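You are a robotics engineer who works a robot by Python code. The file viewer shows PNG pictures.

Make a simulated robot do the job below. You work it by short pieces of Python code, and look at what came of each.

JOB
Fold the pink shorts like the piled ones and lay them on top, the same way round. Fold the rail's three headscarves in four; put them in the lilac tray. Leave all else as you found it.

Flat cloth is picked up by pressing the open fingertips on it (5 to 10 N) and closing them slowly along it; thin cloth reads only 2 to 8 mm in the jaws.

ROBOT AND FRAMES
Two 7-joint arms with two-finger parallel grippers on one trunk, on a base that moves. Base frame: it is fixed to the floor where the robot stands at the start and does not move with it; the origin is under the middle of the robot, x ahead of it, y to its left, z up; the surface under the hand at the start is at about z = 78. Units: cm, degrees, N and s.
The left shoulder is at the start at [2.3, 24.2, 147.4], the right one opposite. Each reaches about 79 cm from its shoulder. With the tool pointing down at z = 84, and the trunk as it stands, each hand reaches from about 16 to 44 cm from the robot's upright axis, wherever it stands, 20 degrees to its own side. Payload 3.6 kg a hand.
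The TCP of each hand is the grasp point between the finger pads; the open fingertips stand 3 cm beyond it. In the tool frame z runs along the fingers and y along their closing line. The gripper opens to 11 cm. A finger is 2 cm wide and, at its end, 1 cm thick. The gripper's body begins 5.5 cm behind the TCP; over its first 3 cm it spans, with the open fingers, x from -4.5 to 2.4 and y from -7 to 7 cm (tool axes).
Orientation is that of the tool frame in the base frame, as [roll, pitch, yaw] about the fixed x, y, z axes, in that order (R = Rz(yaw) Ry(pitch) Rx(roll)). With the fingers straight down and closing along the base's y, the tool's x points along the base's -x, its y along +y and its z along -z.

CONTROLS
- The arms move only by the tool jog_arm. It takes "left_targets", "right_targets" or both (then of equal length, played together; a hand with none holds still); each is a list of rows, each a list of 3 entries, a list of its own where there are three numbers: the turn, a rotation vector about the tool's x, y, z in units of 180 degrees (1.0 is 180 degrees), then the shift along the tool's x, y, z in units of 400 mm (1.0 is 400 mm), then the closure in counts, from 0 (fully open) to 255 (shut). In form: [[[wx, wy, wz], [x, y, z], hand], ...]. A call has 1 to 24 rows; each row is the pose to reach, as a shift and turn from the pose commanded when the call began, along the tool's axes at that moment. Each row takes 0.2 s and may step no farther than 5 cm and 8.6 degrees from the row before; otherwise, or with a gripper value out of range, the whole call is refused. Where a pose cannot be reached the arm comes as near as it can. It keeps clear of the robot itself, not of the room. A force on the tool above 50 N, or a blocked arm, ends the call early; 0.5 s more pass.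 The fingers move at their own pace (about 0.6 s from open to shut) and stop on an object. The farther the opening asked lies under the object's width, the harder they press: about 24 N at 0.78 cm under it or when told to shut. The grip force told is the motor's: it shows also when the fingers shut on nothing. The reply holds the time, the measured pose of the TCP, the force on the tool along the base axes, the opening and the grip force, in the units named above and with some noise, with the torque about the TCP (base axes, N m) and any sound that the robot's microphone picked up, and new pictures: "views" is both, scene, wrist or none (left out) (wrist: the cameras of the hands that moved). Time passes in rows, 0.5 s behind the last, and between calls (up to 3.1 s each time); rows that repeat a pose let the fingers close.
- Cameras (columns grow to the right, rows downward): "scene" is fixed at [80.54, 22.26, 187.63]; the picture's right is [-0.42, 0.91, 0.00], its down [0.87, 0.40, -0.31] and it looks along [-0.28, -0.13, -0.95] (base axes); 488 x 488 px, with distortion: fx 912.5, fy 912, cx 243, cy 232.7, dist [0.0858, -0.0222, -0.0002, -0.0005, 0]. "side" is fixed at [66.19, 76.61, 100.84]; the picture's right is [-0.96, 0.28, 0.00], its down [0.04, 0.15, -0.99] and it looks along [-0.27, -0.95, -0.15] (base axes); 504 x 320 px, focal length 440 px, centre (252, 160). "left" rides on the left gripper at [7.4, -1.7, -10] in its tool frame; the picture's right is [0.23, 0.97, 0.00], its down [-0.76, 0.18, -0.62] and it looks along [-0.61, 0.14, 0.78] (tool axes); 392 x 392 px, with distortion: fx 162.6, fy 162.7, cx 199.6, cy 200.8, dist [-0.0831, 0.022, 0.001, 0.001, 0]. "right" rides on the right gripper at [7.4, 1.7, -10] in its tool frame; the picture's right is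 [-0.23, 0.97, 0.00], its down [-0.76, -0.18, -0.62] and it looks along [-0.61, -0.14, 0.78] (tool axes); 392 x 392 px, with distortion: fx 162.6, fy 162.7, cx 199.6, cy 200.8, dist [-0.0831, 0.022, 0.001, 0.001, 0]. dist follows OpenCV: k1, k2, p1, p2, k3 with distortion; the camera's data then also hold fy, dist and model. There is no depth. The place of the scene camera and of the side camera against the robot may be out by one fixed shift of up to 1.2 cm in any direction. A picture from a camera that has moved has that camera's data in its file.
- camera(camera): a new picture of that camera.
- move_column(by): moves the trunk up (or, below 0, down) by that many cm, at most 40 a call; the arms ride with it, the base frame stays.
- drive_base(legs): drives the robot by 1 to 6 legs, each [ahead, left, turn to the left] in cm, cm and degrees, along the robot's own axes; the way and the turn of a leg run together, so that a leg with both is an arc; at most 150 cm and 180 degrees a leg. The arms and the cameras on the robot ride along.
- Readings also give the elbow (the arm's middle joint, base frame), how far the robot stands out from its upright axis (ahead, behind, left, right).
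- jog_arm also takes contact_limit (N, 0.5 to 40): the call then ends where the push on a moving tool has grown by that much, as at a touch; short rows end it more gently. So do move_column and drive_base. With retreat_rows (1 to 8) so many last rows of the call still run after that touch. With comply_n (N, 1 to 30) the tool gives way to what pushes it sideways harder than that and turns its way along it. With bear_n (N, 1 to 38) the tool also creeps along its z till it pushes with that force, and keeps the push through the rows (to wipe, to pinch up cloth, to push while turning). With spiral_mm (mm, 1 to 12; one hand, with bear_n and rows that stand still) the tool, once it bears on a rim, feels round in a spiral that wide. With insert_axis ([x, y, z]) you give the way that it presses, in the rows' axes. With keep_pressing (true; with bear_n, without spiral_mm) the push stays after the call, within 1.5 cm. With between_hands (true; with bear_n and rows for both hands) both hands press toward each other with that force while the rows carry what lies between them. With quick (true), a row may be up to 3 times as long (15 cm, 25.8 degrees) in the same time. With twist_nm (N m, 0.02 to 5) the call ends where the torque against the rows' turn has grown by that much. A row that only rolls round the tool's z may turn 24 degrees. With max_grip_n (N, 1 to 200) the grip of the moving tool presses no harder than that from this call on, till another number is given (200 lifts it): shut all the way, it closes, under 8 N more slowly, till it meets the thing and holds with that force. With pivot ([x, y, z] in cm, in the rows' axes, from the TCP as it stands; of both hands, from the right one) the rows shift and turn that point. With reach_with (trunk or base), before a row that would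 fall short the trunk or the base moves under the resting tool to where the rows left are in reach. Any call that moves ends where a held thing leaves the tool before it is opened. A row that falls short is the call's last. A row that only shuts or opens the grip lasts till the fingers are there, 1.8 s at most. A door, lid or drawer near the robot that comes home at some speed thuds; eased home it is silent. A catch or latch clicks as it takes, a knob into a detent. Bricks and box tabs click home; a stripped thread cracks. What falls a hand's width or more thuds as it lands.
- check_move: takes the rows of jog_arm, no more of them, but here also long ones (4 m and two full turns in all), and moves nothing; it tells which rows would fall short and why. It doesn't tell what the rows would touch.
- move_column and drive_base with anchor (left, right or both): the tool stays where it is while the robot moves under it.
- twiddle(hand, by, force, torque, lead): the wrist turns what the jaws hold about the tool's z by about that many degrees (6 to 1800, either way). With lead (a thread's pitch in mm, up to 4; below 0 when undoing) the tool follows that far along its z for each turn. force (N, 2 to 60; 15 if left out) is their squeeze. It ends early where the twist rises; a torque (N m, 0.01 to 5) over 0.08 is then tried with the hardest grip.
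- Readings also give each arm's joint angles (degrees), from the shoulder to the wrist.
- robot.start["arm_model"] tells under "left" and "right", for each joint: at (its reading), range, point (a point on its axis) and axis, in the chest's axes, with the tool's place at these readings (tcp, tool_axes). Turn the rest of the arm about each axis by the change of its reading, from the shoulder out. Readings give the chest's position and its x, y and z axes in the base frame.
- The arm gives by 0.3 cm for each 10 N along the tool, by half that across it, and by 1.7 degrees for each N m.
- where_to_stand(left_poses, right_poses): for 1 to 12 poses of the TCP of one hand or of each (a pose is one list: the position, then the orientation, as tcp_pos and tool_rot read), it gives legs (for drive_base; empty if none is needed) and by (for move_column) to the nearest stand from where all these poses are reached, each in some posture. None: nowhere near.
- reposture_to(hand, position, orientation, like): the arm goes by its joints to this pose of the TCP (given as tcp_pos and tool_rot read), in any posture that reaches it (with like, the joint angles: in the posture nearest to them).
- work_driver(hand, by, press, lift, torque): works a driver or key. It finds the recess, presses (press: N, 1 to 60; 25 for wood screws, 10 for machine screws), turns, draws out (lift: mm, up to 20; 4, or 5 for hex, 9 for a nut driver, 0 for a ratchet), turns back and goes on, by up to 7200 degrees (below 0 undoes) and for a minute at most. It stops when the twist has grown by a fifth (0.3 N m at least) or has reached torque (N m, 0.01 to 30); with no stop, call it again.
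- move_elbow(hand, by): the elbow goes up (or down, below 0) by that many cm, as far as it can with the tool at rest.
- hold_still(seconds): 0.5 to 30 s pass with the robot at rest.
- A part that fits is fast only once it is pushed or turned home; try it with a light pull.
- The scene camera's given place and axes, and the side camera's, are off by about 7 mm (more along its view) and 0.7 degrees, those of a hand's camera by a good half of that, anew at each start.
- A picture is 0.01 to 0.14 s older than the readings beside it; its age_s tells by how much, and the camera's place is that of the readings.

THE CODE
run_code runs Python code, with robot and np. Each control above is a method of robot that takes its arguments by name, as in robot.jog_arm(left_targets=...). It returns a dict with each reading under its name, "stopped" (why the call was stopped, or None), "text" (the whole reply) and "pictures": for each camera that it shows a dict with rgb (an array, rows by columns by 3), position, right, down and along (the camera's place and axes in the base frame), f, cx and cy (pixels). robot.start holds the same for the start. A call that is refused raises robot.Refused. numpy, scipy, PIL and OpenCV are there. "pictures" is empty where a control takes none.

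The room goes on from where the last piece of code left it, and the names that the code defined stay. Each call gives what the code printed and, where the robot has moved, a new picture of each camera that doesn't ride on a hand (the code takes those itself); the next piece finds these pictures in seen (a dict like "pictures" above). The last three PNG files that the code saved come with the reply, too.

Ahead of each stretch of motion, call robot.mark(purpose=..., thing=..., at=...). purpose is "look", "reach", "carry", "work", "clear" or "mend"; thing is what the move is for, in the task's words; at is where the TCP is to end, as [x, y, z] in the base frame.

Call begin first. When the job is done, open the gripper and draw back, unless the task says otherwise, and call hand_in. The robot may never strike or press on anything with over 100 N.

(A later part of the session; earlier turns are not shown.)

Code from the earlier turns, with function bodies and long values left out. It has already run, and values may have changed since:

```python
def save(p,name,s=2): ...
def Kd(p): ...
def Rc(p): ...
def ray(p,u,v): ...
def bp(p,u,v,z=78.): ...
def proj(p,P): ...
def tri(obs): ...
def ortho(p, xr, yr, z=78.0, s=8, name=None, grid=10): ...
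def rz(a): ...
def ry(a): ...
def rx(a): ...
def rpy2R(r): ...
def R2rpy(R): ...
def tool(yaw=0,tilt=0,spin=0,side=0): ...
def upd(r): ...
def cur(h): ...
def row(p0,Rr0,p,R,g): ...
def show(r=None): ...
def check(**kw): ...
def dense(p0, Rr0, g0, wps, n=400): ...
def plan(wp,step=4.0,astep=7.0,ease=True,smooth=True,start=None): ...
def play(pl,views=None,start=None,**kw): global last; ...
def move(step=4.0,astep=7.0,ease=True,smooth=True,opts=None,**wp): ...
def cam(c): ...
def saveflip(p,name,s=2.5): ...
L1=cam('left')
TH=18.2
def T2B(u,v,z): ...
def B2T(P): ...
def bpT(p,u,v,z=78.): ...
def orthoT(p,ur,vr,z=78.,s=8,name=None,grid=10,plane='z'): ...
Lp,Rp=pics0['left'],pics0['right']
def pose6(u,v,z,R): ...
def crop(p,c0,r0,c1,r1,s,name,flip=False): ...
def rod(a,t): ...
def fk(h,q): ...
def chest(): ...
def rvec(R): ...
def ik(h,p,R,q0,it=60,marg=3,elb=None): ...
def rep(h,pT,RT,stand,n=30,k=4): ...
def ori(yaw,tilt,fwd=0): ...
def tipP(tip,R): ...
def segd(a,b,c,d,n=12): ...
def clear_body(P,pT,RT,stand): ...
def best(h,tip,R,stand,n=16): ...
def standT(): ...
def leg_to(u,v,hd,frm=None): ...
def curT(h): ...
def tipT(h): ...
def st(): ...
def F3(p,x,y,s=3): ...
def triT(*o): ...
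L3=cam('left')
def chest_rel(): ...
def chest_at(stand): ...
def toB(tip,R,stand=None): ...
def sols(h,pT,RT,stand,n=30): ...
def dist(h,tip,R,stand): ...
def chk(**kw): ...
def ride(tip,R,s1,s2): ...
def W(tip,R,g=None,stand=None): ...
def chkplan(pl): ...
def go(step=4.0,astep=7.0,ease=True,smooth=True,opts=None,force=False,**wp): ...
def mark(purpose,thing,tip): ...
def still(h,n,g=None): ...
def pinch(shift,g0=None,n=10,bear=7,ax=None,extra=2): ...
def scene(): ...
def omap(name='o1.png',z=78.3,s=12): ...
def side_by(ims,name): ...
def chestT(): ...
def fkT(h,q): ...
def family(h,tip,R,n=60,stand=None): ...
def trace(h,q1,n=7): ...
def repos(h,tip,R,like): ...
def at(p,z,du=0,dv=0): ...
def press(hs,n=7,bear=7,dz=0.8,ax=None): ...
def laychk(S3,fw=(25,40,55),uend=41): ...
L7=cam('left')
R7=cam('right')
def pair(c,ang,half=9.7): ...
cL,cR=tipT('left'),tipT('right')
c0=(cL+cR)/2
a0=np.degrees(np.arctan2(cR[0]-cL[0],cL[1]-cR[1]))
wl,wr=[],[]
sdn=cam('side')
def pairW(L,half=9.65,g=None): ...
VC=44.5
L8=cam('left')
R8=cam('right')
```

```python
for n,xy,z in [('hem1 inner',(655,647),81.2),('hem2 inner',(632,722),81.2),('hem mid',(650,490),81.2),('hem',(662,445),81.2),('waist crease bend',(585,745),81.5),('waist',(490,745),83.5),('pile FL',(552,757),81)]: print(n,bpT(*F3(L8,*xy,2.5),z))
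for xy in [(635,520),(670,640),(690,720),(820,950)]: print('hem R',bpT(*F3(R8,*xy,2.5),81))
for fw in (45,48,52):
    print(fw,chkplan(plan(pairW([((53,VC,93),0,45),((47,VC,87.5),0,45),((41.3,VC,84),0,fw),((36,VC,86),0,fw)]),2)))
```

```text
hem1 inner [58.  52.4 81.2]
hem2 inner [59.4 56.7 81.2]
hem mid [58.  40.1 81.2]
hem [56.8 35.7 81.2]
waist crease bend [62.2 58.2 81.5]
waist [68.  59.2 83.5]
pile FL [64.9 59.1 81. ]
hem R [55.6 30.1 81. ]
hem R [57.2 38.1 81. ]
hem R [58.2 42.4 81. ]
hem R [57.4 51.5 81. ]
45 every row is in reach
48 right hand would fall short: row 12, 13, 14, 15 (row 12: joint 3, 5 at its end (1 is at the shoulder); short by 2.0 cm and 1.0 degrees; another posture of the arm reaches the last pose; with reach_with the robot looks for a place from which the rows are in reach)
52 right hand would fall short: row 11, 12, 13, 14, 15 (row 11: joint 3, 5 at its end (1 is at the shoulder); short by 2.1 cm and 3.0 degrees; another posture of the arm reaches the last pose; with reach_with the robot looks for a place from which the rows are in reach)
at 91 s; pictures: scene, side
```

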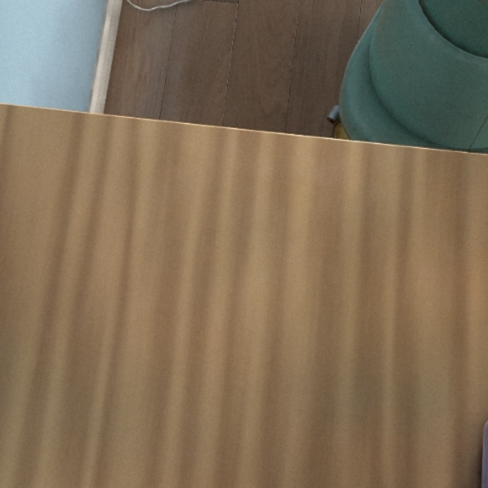

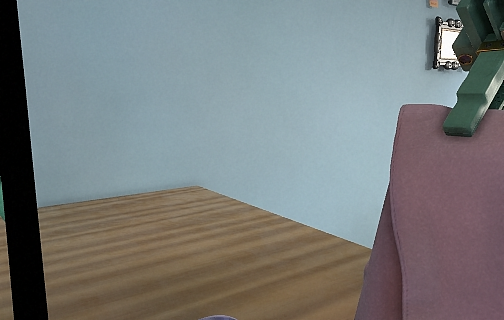

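```python
go(step=2,**pairW([((53,VC,95),0,45),((47.5,VC,89),0,45),((43.5,VC,85.2),0,45),((41,VC,83.5),0,45)])); st()
L8=cam('left'); R8=cam('right'); saveflip(L8,'l.png',2.5); saveflip(R8,'r.png',2.5)
```

```text
t 93.5 stopped None stand [-4.6 27.8  6.8] zc 131.44 out [50.0, 30.0, 51.0, 31.0]
  left tip [41.  54.1 83.6] z [ 0.7  -0.   -0.71] y [0.71 0.   0.7 ] F [0.9, -0.1, -0.3] open 1.03 gf 20.8 elb [ 11.  74. 114.] q [48, 45, -93, 100, 12, -58, 15]
  right tip [41.  34.9 83.5] z [ 0.71 -0.01 -0.7 ] y [0.7  0.   0.71] F [0.4, 0.7, 0.2] open 1.01 gf 23.6 elb [ 29.  18. 122.] q [80, -17, -146, 79, -164, 78, 30]
at 94 s; pictures: scene, side, l.png, r.png
```

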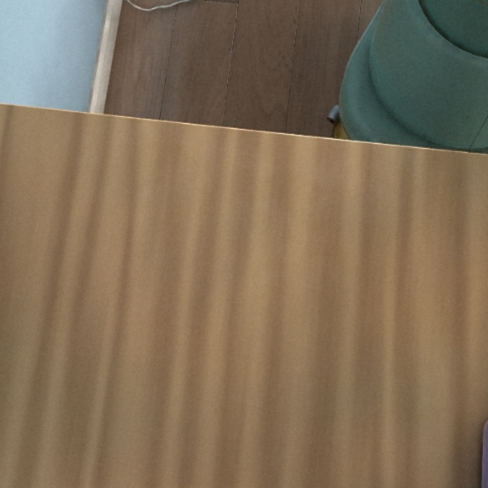

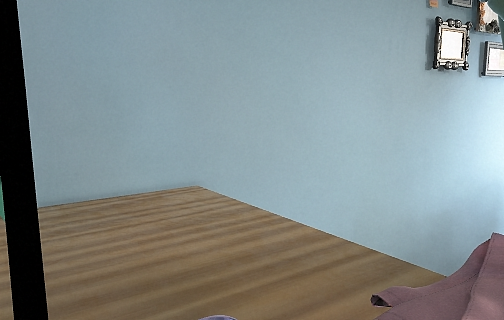

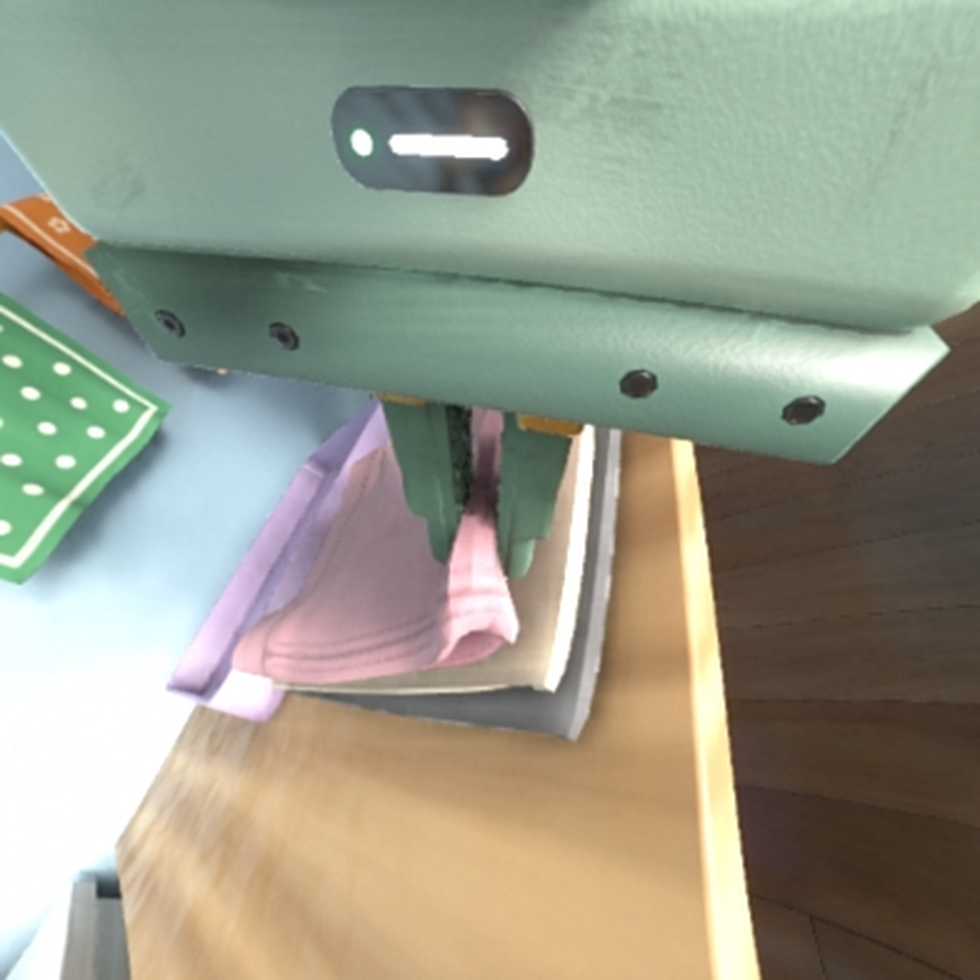

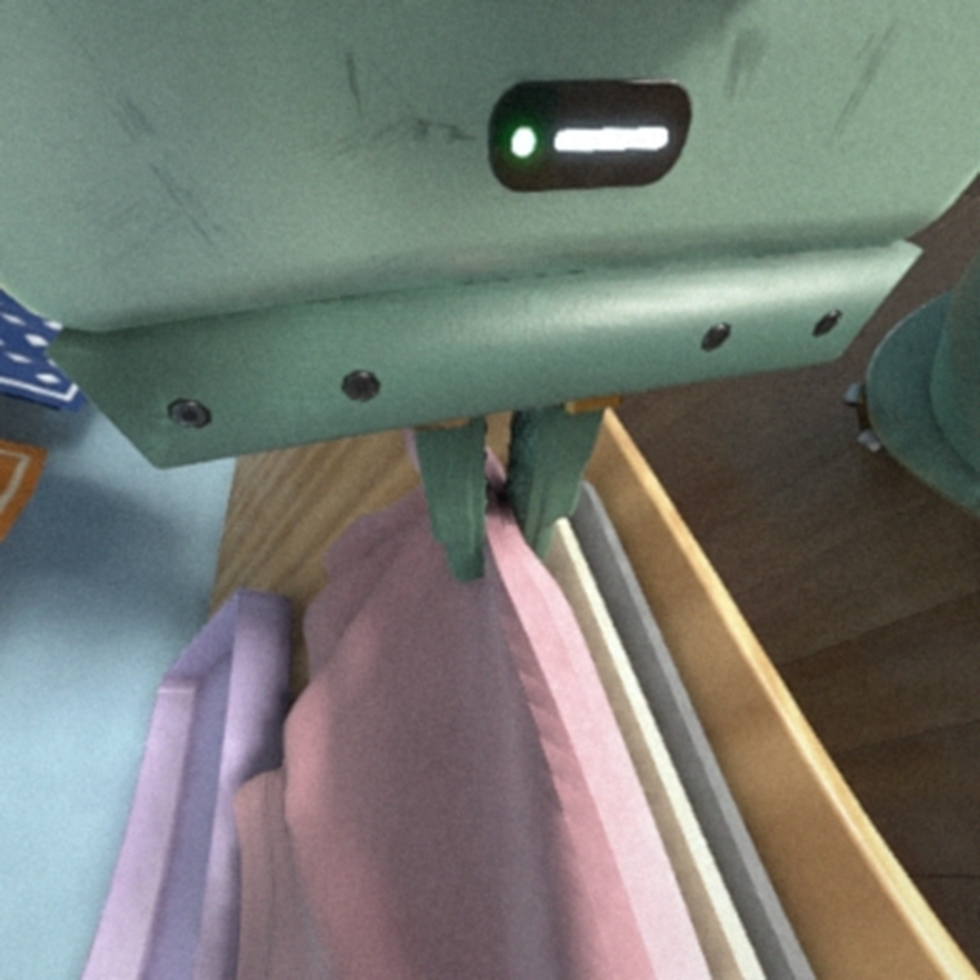

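```python
print('cream NL',triT(F3(L8,555,690,2.5),F3(L7,385,750,2.5)),[bpT(*F3(L8,555,690,2.5),z) for z in (80,81)])
print('gray NL',[bpT(*F3(L8,575,738,2.5),z) for z in (78,79)])
print('cream NR',triT(F3(R8,566,519,2.5),F3(L7,607,580,2.5),(Lp,722/2.5,213/2.5)))
print('waist L',[bpT(*F3(L8,234,660,2.5),z) for z in (82,83)],'waist R',[bpT(*F3(R8,236,795,2.5),z) for z in (82,83)])
side_by([orthoT(L8,(30,75),(20,65),z=81.5,s=12,grid=5),orthoT(R8,(30,75),(20,65),z=81.5,s=12,grid=5)],'o1.png')
```

```text
cream NL (array([39.6, 58.2, 79.7]), array([0.11, 0.11])) [array([39.5, 58.4, 80. ]), array([38.7, 58.6, 81. ])]
gray NL [array([39.9, 59.4, 78. ]), array([39.2, 59.6, 79. ])]
cream NR (array([39.5, 31.3, 78.4]), array([1.91, 1.87, 0.61]))
waist L [array([71.2, 58. , 82. ]), array([67. , 58.4, 83. ])] waist R [array([67.1, 39.4, 82. ]), array([64.2, 39.6, 83. ])]
at 94 s; pictures: o1.png
```

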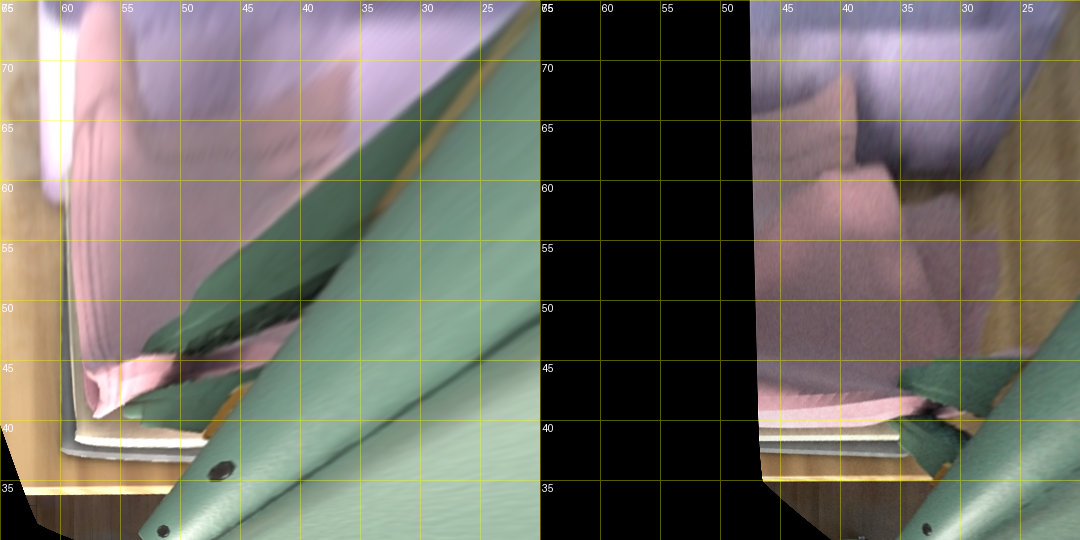

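```python
mark('clear','pink shorts',(34,35,98))
go(step=1,**pairW([((41.2,VC,82.9),0,45)],g=175)); st()
go(step=2.5,**pairW([((37,VC,83),0,44),((35,VC,86),0,40),((40,VC,98),0,15)],half=10.5)); st()
L9=cam('left'); R9=cam('right'); saveflip(L9,'l.png',2.5); saveflip(R9,'r.png',2.5)
side_by([orthoT(L9,(30,75),(20,65),z=82,s=12,grid=5),orthoT(R9,(30,75),(20,65),z=82,s=12,grid=5)],'o1.png')
```

```text
t 94.4 stopped None stand [-4.6 27.8  6.8] zc 131.43 out [51.0, 30.0, 51.0, 31.0]
  left tip [41.2 54.1 82.9] z [ 0.71 -0.   -0.7 ] y [0.7  0.   0.71] F [0.0, 0.2, 0.1] open 3.42 gf 0.1 elb [ 11.  74. 114.] q [47, 44, -93, 98, 10, -57, 16]
  right tip [41.2 34.8 82.9] z [ 0.7   0.01 -0.71] y [0.71 0.   0.7 ] F [-0.4, 0.1, 0.2] open 3.4 gf 0.1 elb [ 29.  18. 122.] q [79, -16, -146, 78, -164, 76, 30]
NOT RUN: right hand would fall short: row 2 (row 2: joint 3, 5 at its end (1 is at the shoulder); short by 2.4 cm and 0.0 degrees; another posture of the arm reaches the last pose; with reach_with the robot looks for a place from which the rows are in reach)
Traceback (most recent call last):
  File "code52", line 4, in <module>
    go(step=2.5,**pairW([((37,VC,83),0,44),((35,VC,86),0,40),((40,VC,98),0,15)],half=10.5)); st()
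    ~~^^^^^^^^^^^^^^^^^^^^^^^^^^^^^^^^^^^^^^^^^^^^^^^^^^^^^^^^^^^^^^^^^^^^^^^^^^^^^^^^^^^^^
  File "code16", line 10, in go
    print('NOT RUN:',t); raise RuntimeError('out of reach')
                         ^^^^^^^^^^^^^^^^^^^^^^^^^^^^^^^^^^
RuntimeError: out of reach
at 95 s; pictures: scene, side
```

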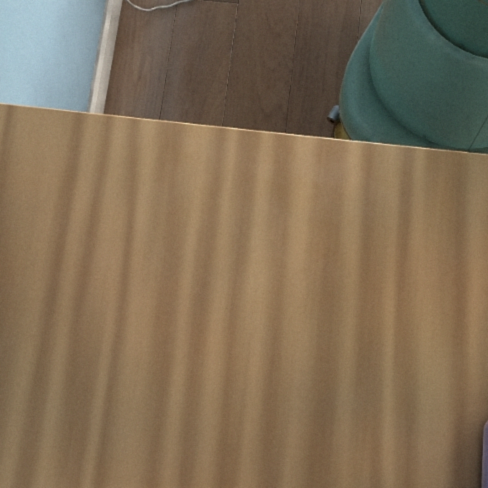

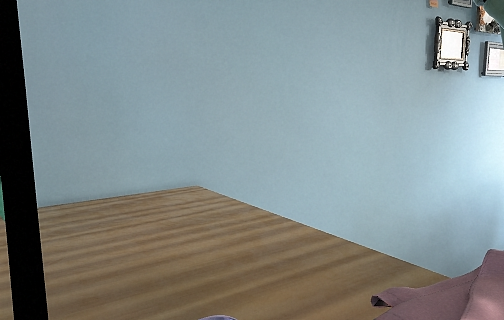

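```python
for f1,f2 in ((41,35),(38,32),(35,28)):
    wp=pairW([((37,VC,83.3),0,f1),((35,VC,86.5),0,f2),((40,VC,98),0,15)])
    t=chkplan(plan(wp,2.5)); print(f1,t)
    if 'every' in t: break
go(step=2.5,**wp); st()
L9=cam('left'); R9=cam('right'); saveflip(L9,'l.png',2.5); saveflip(R9,'r.png',2.5)
side_by([orthoT(L9,(30,75),(20,65),z=82,s=12,grid=5),orthoT(R9,(30,75),(20,65),z=82,s=12,grid=5)],'o1.png')
```

```text
41 every row is in reach
t 97.5 stopped None stand [-4.6 27.8  6.8] zc 131.51 out [51.0, 30.0, 52.0, 31.0]
  left tip [40.1 54.1 98. ] z [ 0.26  0.01 -0.97] y [ 0.97 -0.01  0.26] F [0.1, 0.0, -0.1] open 3.42 gf 0.1 elb [ 16.  76. 124.] q [75, 48, -89, 109, 87, -88, -6]
  right tip [39.9 34.9 97.9] z [ 0.26  0.   -0.97] y [0.97 0.   0.26] F [-0.3, -0.1, 0.4] open 3.4 gf 0.1 elb [ 33.  10. 133.] q [100, 2, -120, 93, -122, 73, -7]
at 98 s; pictures: scene, side, l.png, r.png, o1.png
```

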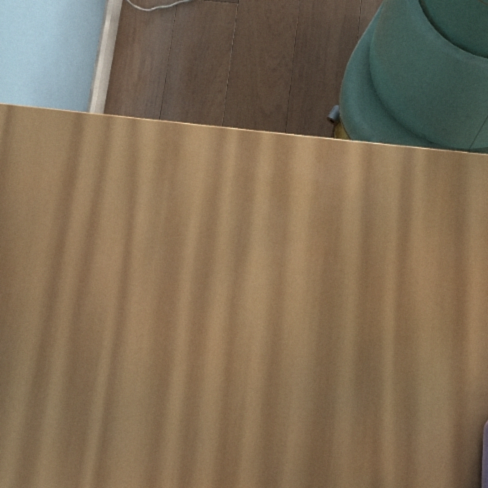

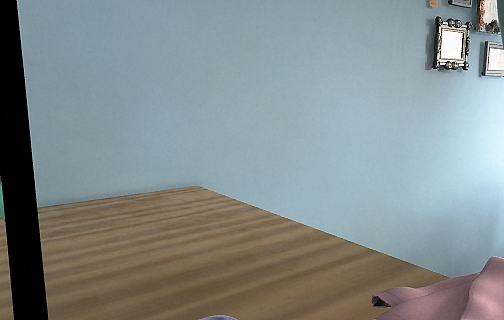

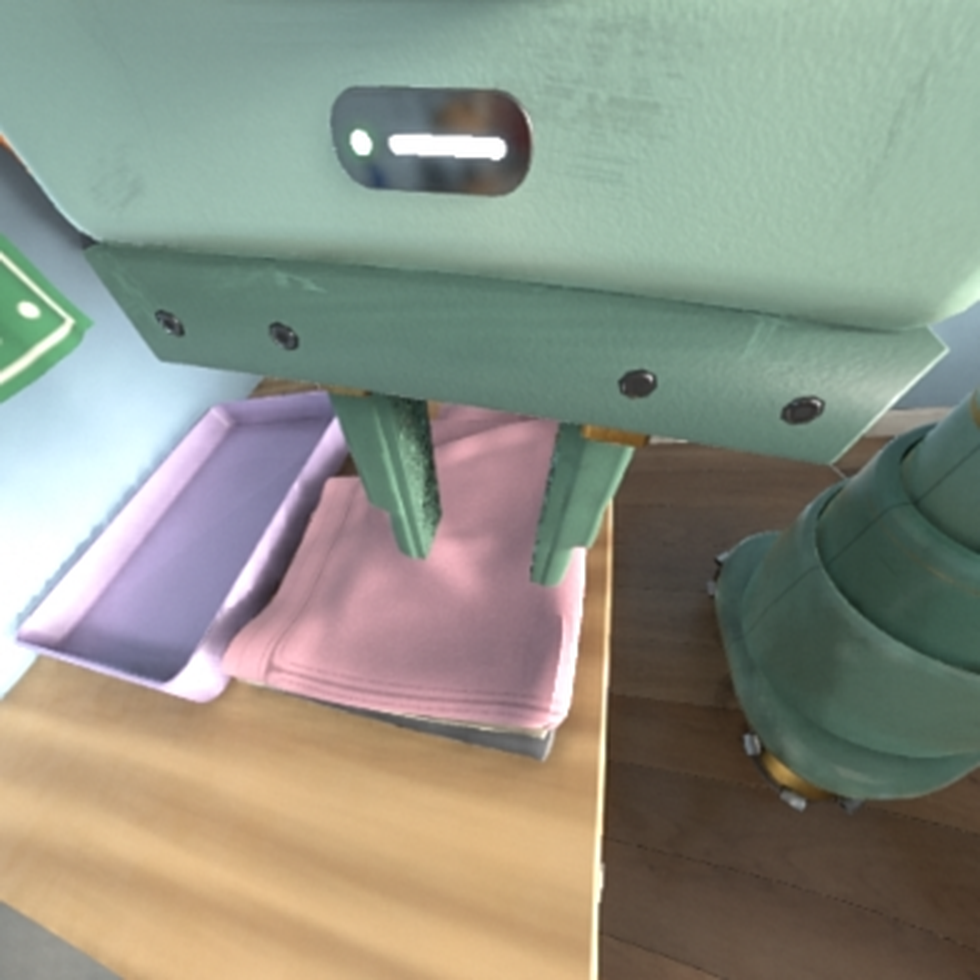

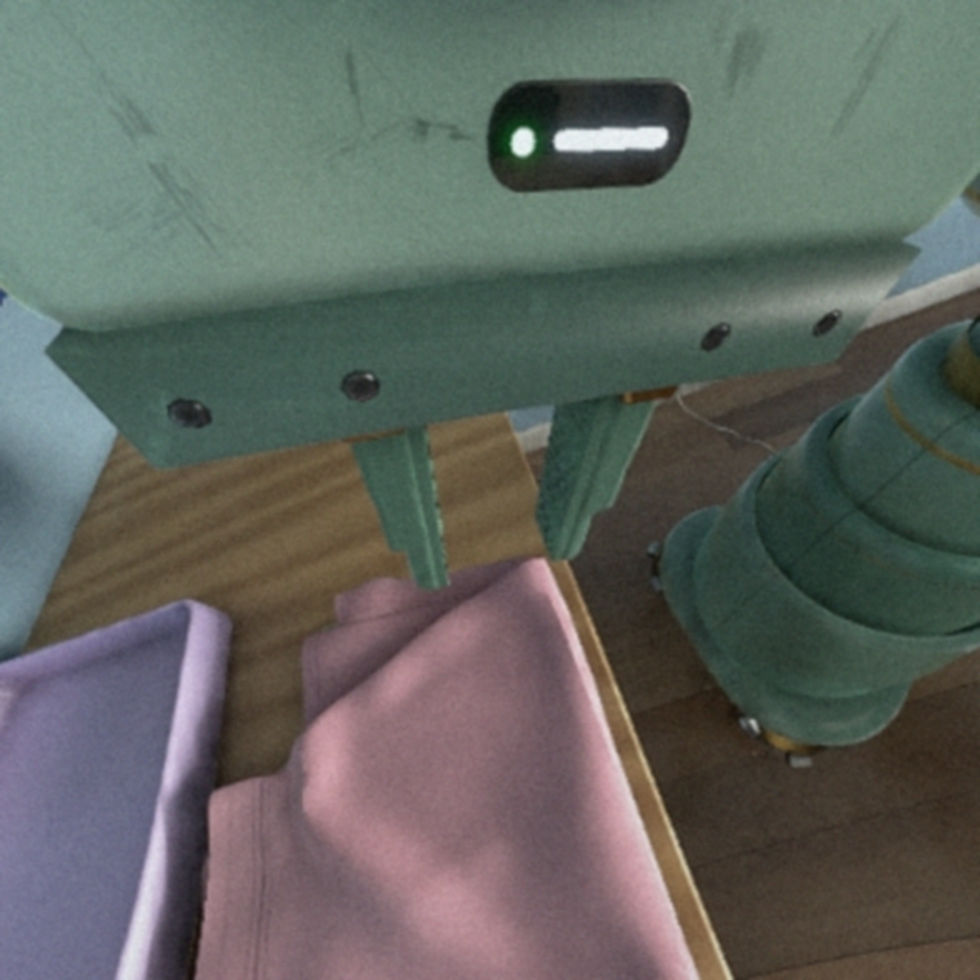

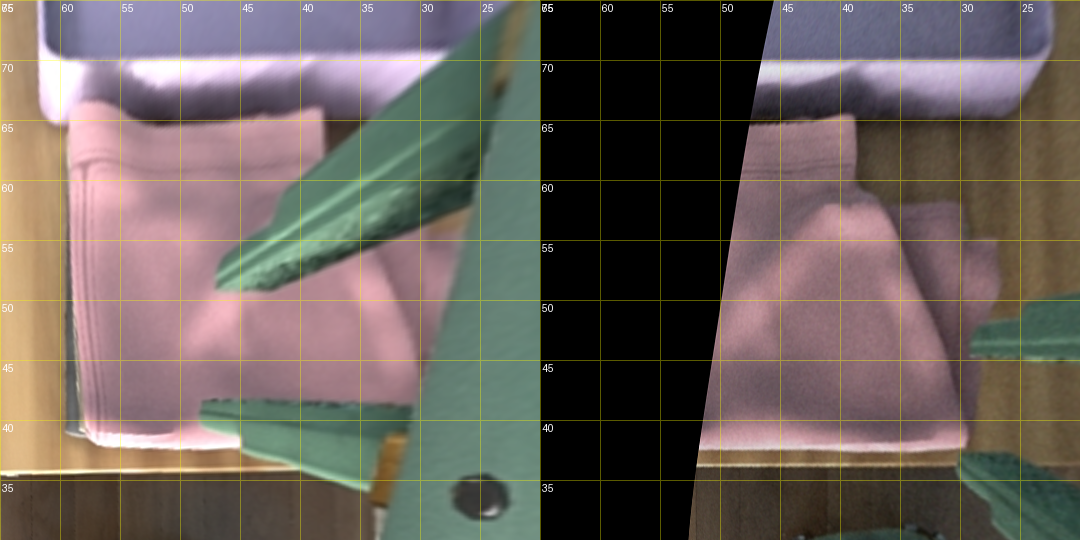

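```python
SG=(17,42,0)
def inframe(tip,R,stand):
    return ride(tip,R,stand,standT())
tl,Rl_=inframe((76,54,134),ori(-90,0,55),SG); tr,Rr2=inframe((76,35,134),ori(90,0,55),SG)
print(tl,tr)
for h,t,R in (('left',tl,Rl_),('right',tr,Rr2)):
    o=[x for x in family(h,t,R,70) if x[0][5]<0]
    for q,P in o[::3]: print(h,q.round(0),P[3].round(0))
```

```text
[ 52.55947896  46.74243862 134.        ] [ 54.80915435  27.87609397 134.        ]
left [  64.  -16.   -9.  104.   43. -145.  -27.] [ 25.  47. 119.]
left [  64.  -15.  -10.  104.   44. -146.  -26.] [ 25.  47. 119.]
left [  64.  -20.   -6.  104.   35. -142.  -34.] [ 25.  45. 119.]
left [  64.  -20.   -6.  104.   36. -142.  -34.] [ 25.  45. 119.]
left [  65.  -10.  -13.  104.   51. -148.  -19.] [ 25.  49. 120.]
left [  72.    6.  -29.  104.   72. -147.    1.] [ 26.  58. 122.]
left [  73.    8.  -31.  104.   73. -146.    2.] [ 26.  59. 123.]
left [  83.   20.  -47.  104.   81. -132.    9.] [ 25.  65. 128.]
left [ 105.   31.  -77.  104.   86. -107.   13.] [ 22.  69. 138.]
right [  65.  -20.  -14.   99.   36. -141.  -25.] [ 28.  19. 120.]
right [  65.  -20.  -14.   99.   37. -142.  -24.] [ 28.  19. 120.]
right [  65.  -19.  -14.   99.   38. -142.  -23.] [ 28.  18. 120.]
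right [  66.  -17.  -16.   99.   42. -144.  -20.] [ 29.  17. 120.]
right [  74.    1.  -34.   99.   68. -146.    5.] [ 32.   9. 123.]
right [  87.   14.  -53.   99.   80. -132.   14.] [ 34.   3. 130.]
right [ 101.   22.  -72.   99.   85. -115.   17.] [ 33.  -1. 137.]
right [ 156.    3. -144.   99.  101.  -42.   13.] [ 19.   6. 158.]
at 98 s; pictures: none, as the robot has not moved
```

```python
qR=[87,14,-53,99,80,-132,14]
trace('right',qR,11)
print(chk(left=[(tl,Rl_)]))
```

```text
0.0 tip [40. 35. 98.] z [ 0.26  0.   -0.96] elb [ 33.  10. 133.] wr [ 34.  35. 119.]
   0.1 tip [ 33.  44. 101.] z [-0.01  0.37 -0.93] elb [ 33.   9. 133.] wr [ 34.  36. 122.]
   0.2 tip [ 30.  52. 109.] z [-0.18  0.7  -0.69] elb [ 33.   9. 133.] wr [ 34.  36. 125.]
   0.3 tip [ 30.  57. 120.] z [-0.18  0.93 -0.32] elb [ 33.   8. 132.] wr [ 34.  37. 127.]
   0.4 tip [ 34.  58. 131.] z [0.   1.   0.04] elb [ 34.   7. 132.] wr [ 34.  36. 130.]
   0.5 tip [ 41.  56. 139.] z [0.3  0.92 0.26] elb [ 34.   7. 132.] wr [ 34.  36. 133.]
   0.6 tip [ 48.  51. 143.] z [0.61 0.74 0.29] elb [ 34.   6. 131.] wr [ 35.  34. 136.]
   0.7 tip [ 53.  45. 142.] z [0.84 0.53 0.14] elb [ 34.   5. 131.] wr [ 35.  33. 139.]
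   0.8 tip [ 56.  39. 139.] z [ 0.93  0.34 -0.11] elb [ 34.   4. 131.] wr [ 36.  31. 142.]
   0.9 tip [ 56.  33. 136.] z [ 0.91  0.2  -0.37] elb [ 34.   4. 130.] wr [ 36.  29. 144.]
   1.0 tip [ 55.  28. 134.] z [ 0.82  0.1  -0.57] elb [ 34.   3. 130.] wr [ 37.  26. 147.]
every row is in reach
at 98 s; pictures: scene, side
```

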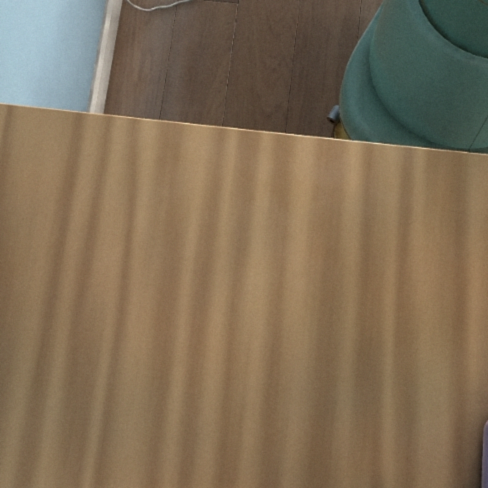

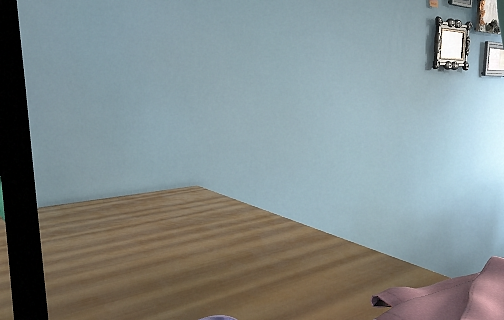

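```python
def pchk(L,stand=None,half=10.3):
    a={'left':[],'right':[]}
    for e in L:
        c,an,f=e[:3]; s=e[3] if len(e)>3 else stand
        l,r_=pair(c,an,half); Rw=rz(an)@ori(-90,0,f)
        a['left'].append((l,Rw,s)); a['right'].append((r_,Rw,s))
    return chk(**a)
for SG in [(18,38,0),(18,33,0)]:
  for f in (40,50,60):
    print(SG,f,pchk([((76,44.5,134),0,f),((88.5,44.5,127.8),0,f),((75,44.5,135),0,f),((62,44.5,115),0,30)],SG)[:400])
  print('tray',pchk([((70,42,100),0,20),((89,42,92),0,35),((78,42,81),0,30),((74,42,90),0,25)],SG)[:400])
for ST in [(8,5,0),(12,5,0)]:
  print(ST,'B',pchk([((62,5,112),0,30),((68,5,103),0,35),((43,5,80),0,35),((39,5,84),0,30)],ST)[:400])
for ST in [(17,5,0),(17,12,-20),(14,20,-30)]:
  print(ST,'C',pchk([((50,5,92),0,10),((52,5,90),-45,0),((54,5,84),-90,0),((54,5,77.5),-90,0),((54,5,95),-90,0)],ST)[:400])
```

```text
(18, 38, 0) 40 every row is in reach
(18, 38, 0) 50 every row is in reach
(18, 38, 0) 60 every row is in reach
tray right hand would fall short: row 2 (row 2: the arm is stretched; short by 0.7 cm and 0.0 degrees; another posture of the arm reaches the last pose; with reach_with the robot looks for a place from which the rows are in reach)
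(18, 33, 0) 40 every row is in reach
(18, 33, 0) 50 every row is in reach
(18, 33, 0) 60 every row is in reach
tray right hand would fall short: row 2, 3 (row 2: the arm is stretched; short by 2.8 cm and 2.0 degrees; another posture of the arm reaches the last pose; with reach_with the robot looks for a place from which the rows are in reach)
(8, 5, 0) B right hand would fall short: row 3, 4 (row 3: joint 3, 5 at its end (1 is at the shoulder); short by 15.7 cm and 0.0 degrees; another posture of the arm reaches the last pose; with reach_with the robot looks for a place from which the rows are in reach)
(12, 5, 0) B right hand would fall short: row 3, 4 (row 3: joint 3, 5 at its end (1 is at the shoulder); short by 18.4 cm and 1.0 degrees; another posture of the arm reaches the last pose; with reach_with the robot looks for a place from which the rows are in reach)
(17, 5, 0) C every row is in reach
(17, 12, -20) C every row is in reach
(14, 20, -30) C every row is in reach
at 98 s; pictures: scene, side
```

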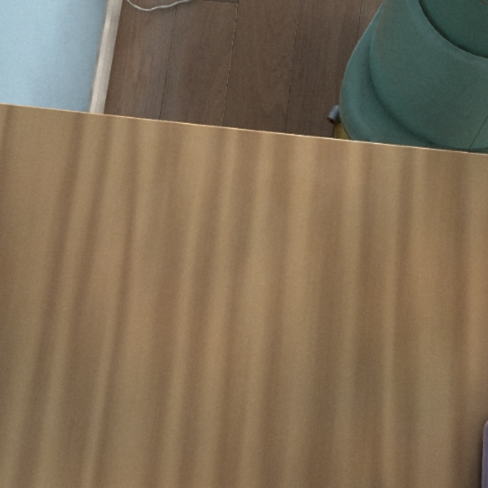

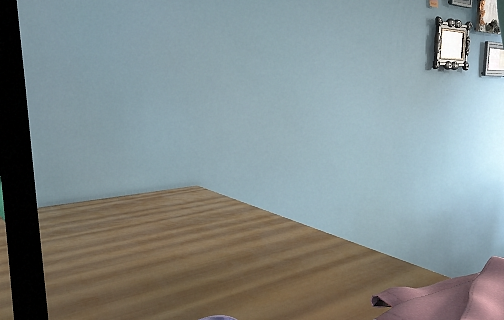

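```python
ST=(17,0,0)
for f in (15,25,35):
  for y in (0,8,16):
    s=''
    for x in (32,36,40,44):
        t=pchk([((17+x+20,y,112),0,35),((17+x+25,y,104),0,35),((17+x+12,y,91),0,30),((17+x,y,79.5),0,f)],ST)
        s+=f' x={x}:'+('ok' if 'every' in t else ('L' if 'left hand' in t else '')+('R' if 'right hand' in t else '')+t.split('short: row')[1][:6])
    print(f,y,s)
```

```text
15 0  x=32:ok x=36:ok x=40:ok x=44:ok
15 8  x=32:ok x=36:ok x=40:ok x=44:ok
15 16  x=32:ok x=36:ok x=40:ok x=44:R 2 (ro
25 0  x=32:R 4 (ro x=36:R 4 (ro x=40:ok x=44:ok
25 8  x=32:ok x=36:ok x=40:ok x=44:ok
25 16  x=32:ok x=36:ok x=40:ok x=44:R 2 (ro
35 0  x=32:R 4 (ro x=36:R 4 (ro x=40:R 4 (ro x=44:R 4 (ro
35 8  x=32:R 4 (ro x=36:R 4 (ro x=40:R 4 (ro x=44:ok
35 16  x=32:ok x=36:ok x=40:ok x=44:R 2 (ro
at 98 s; pictures: scene, side
```

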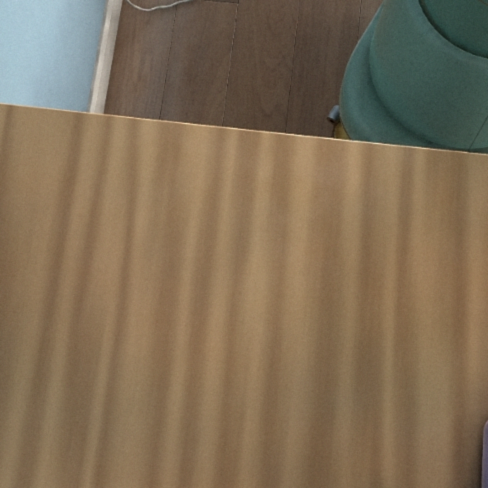

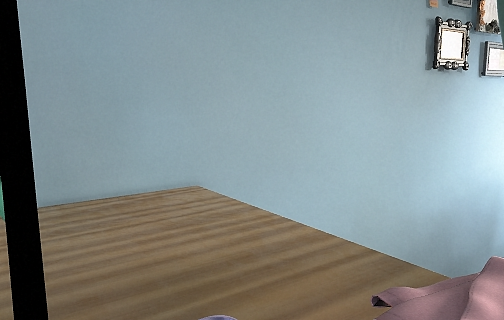

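```python
SG=(17.5,39,0)
mark('reach','green headscarf',(86,44.5,130))
l,r_=pair((75,44.5,133),0,10)
go(left=[W(l,ori(-90,0,50),150,SG)],right=[W(r_,ori(-90,0,50),150,SG)]); st()
LA=cam('left'); RA=cam('right')
saveflip(LA,'l.png',2.5); saveflip(RA,'r.png',2.5)
```

```text
t 100.3 stopped None stand [-4.6 27.8  6.8] zc 131.5 out [60.0, 30.0, 47.0, 37.0]
  left tip [ 50.8  50.1 133. ] z [ 0.76  0.09 -0.65] y [0.64 0.08 0.76] F [0.2, 0.0, 0.0] open 4.33 gf 0.2 elb [ 20.  72. 138.] q [106, 37, -77, 106, 94, -107, 10]
  right tip [ 53.   30.2 133. ] z [ 0.76  0.09 -0.65] y [0.64 0.08 0.76] F [-0.4, 0.7, 0.3] open 4.3 gf 0.0 elb [ 26.   1. 151.] q [136, 16, -114, 96, -123, 78, -27]
at 100 s; pictures: scene, side, l.png, r.png
```

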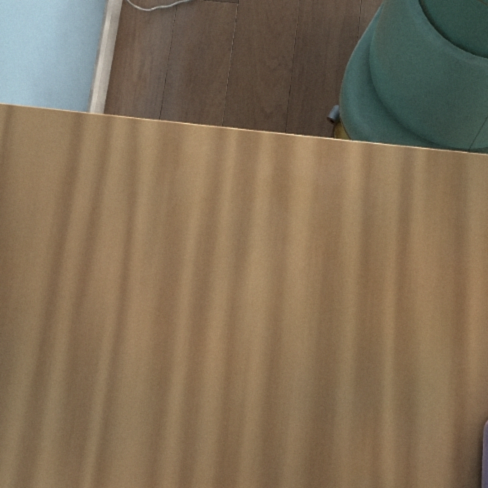

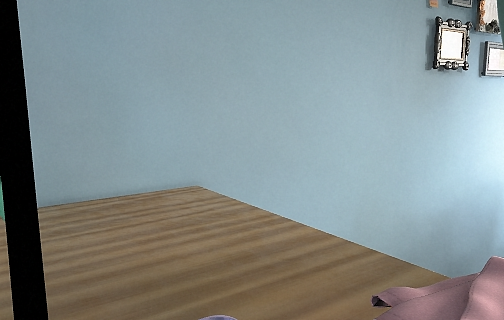

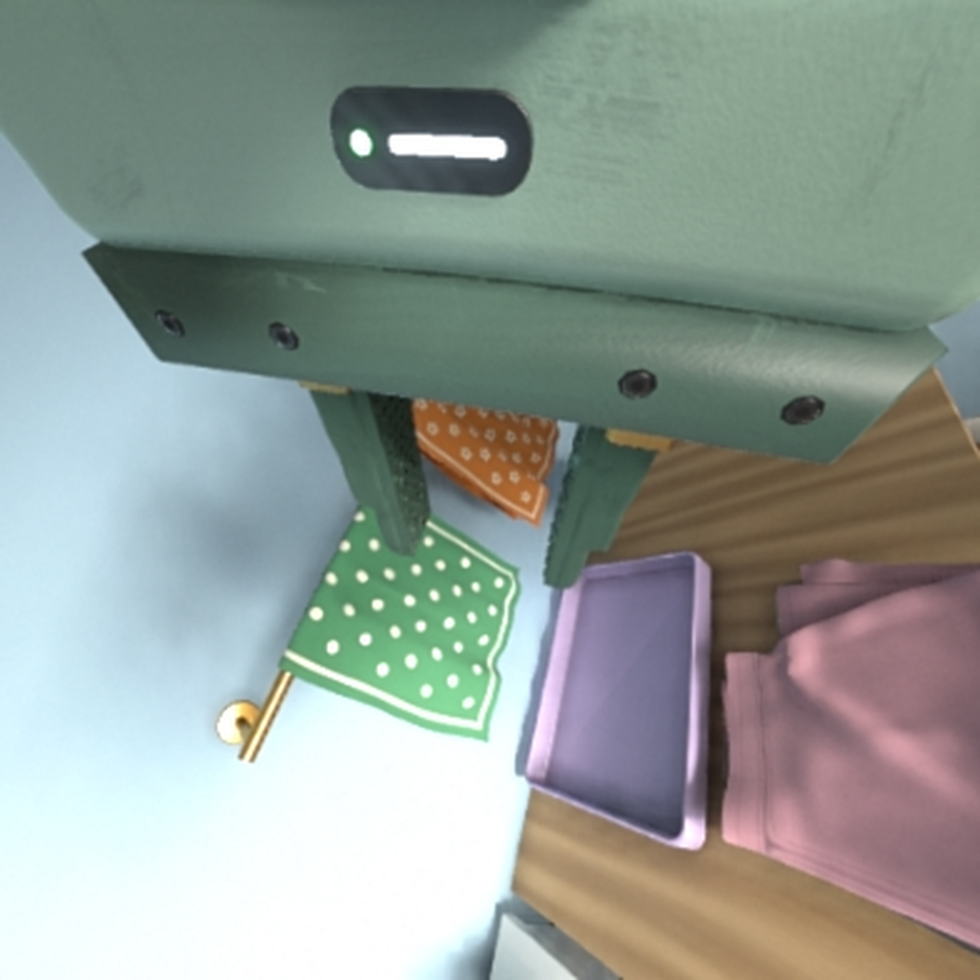

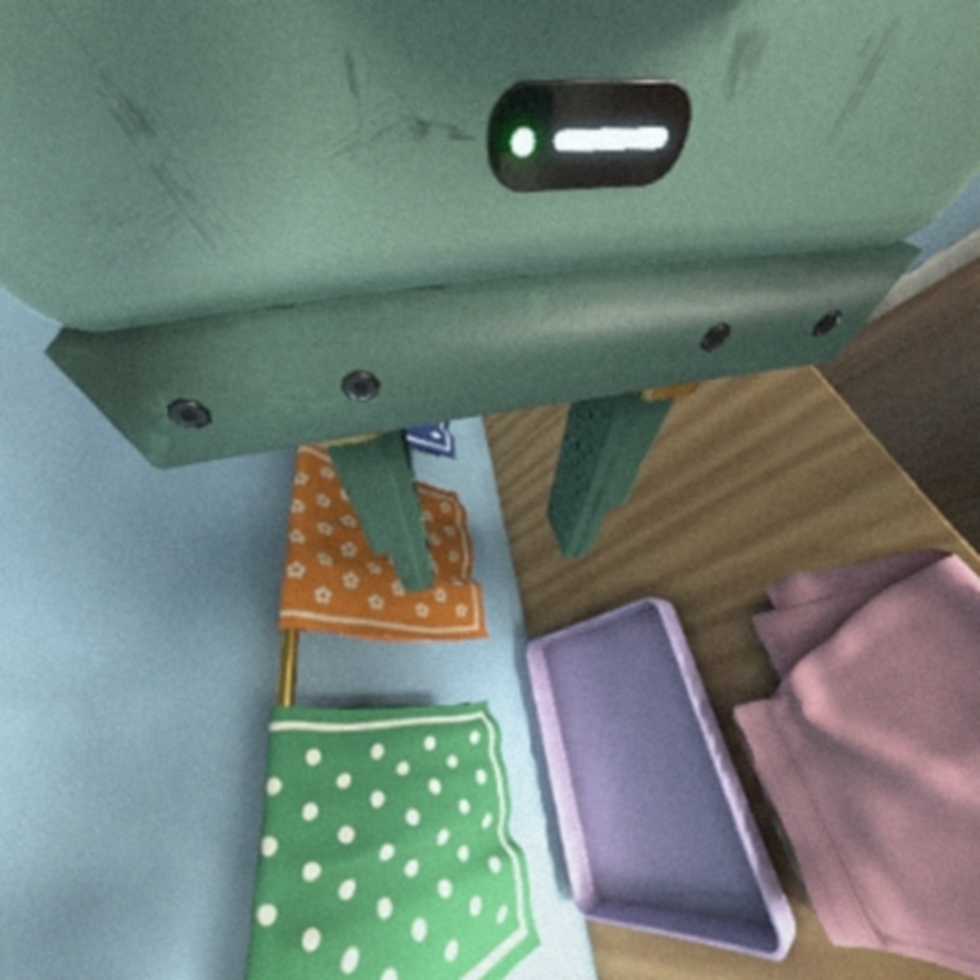

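```python
r=upd(robot.drive_base(legs=[leg_to(*SG)])); st()
LB=cam('left'); RB=cam('right')
saveflip(LB,'l.png',3); saveflip(RB,'r.png',3)
side_by([orthoT(p,(95,135),(15,75),z=87.5,s=10,plane='u',grid=5) for p in (LB,RB)],'o1.png')
```

```text
t 103.8 stopped None stand [17.6 38.8  0.1] zc 131.5 out [59.0, 32.0, 47.0, 37.0]
  left tip [ 75.   54.6 133. ] z [ 0.76  0.   -0.65] y [0.65 0.   0.76] F [-0.1, -0.1, -0.2] open 4.33 gf 0.0 elb [ 47.  80. 138.] q [106, 37, -77, 106, 94, -107, 10]
  right tip [ 74.9  34.6 133. ] z [ 0.76 -0.   -0.65] y [0.65 0.   0.76] F [-0.4, 0.7, 0.6] open 4.3 gf 0.1 elb [ 45.   9. 151.] q [136, 16, -114, 96, -123, 78, -27]
at 104 s; pictures: scene, side, l.png, r.png, o1.png
```

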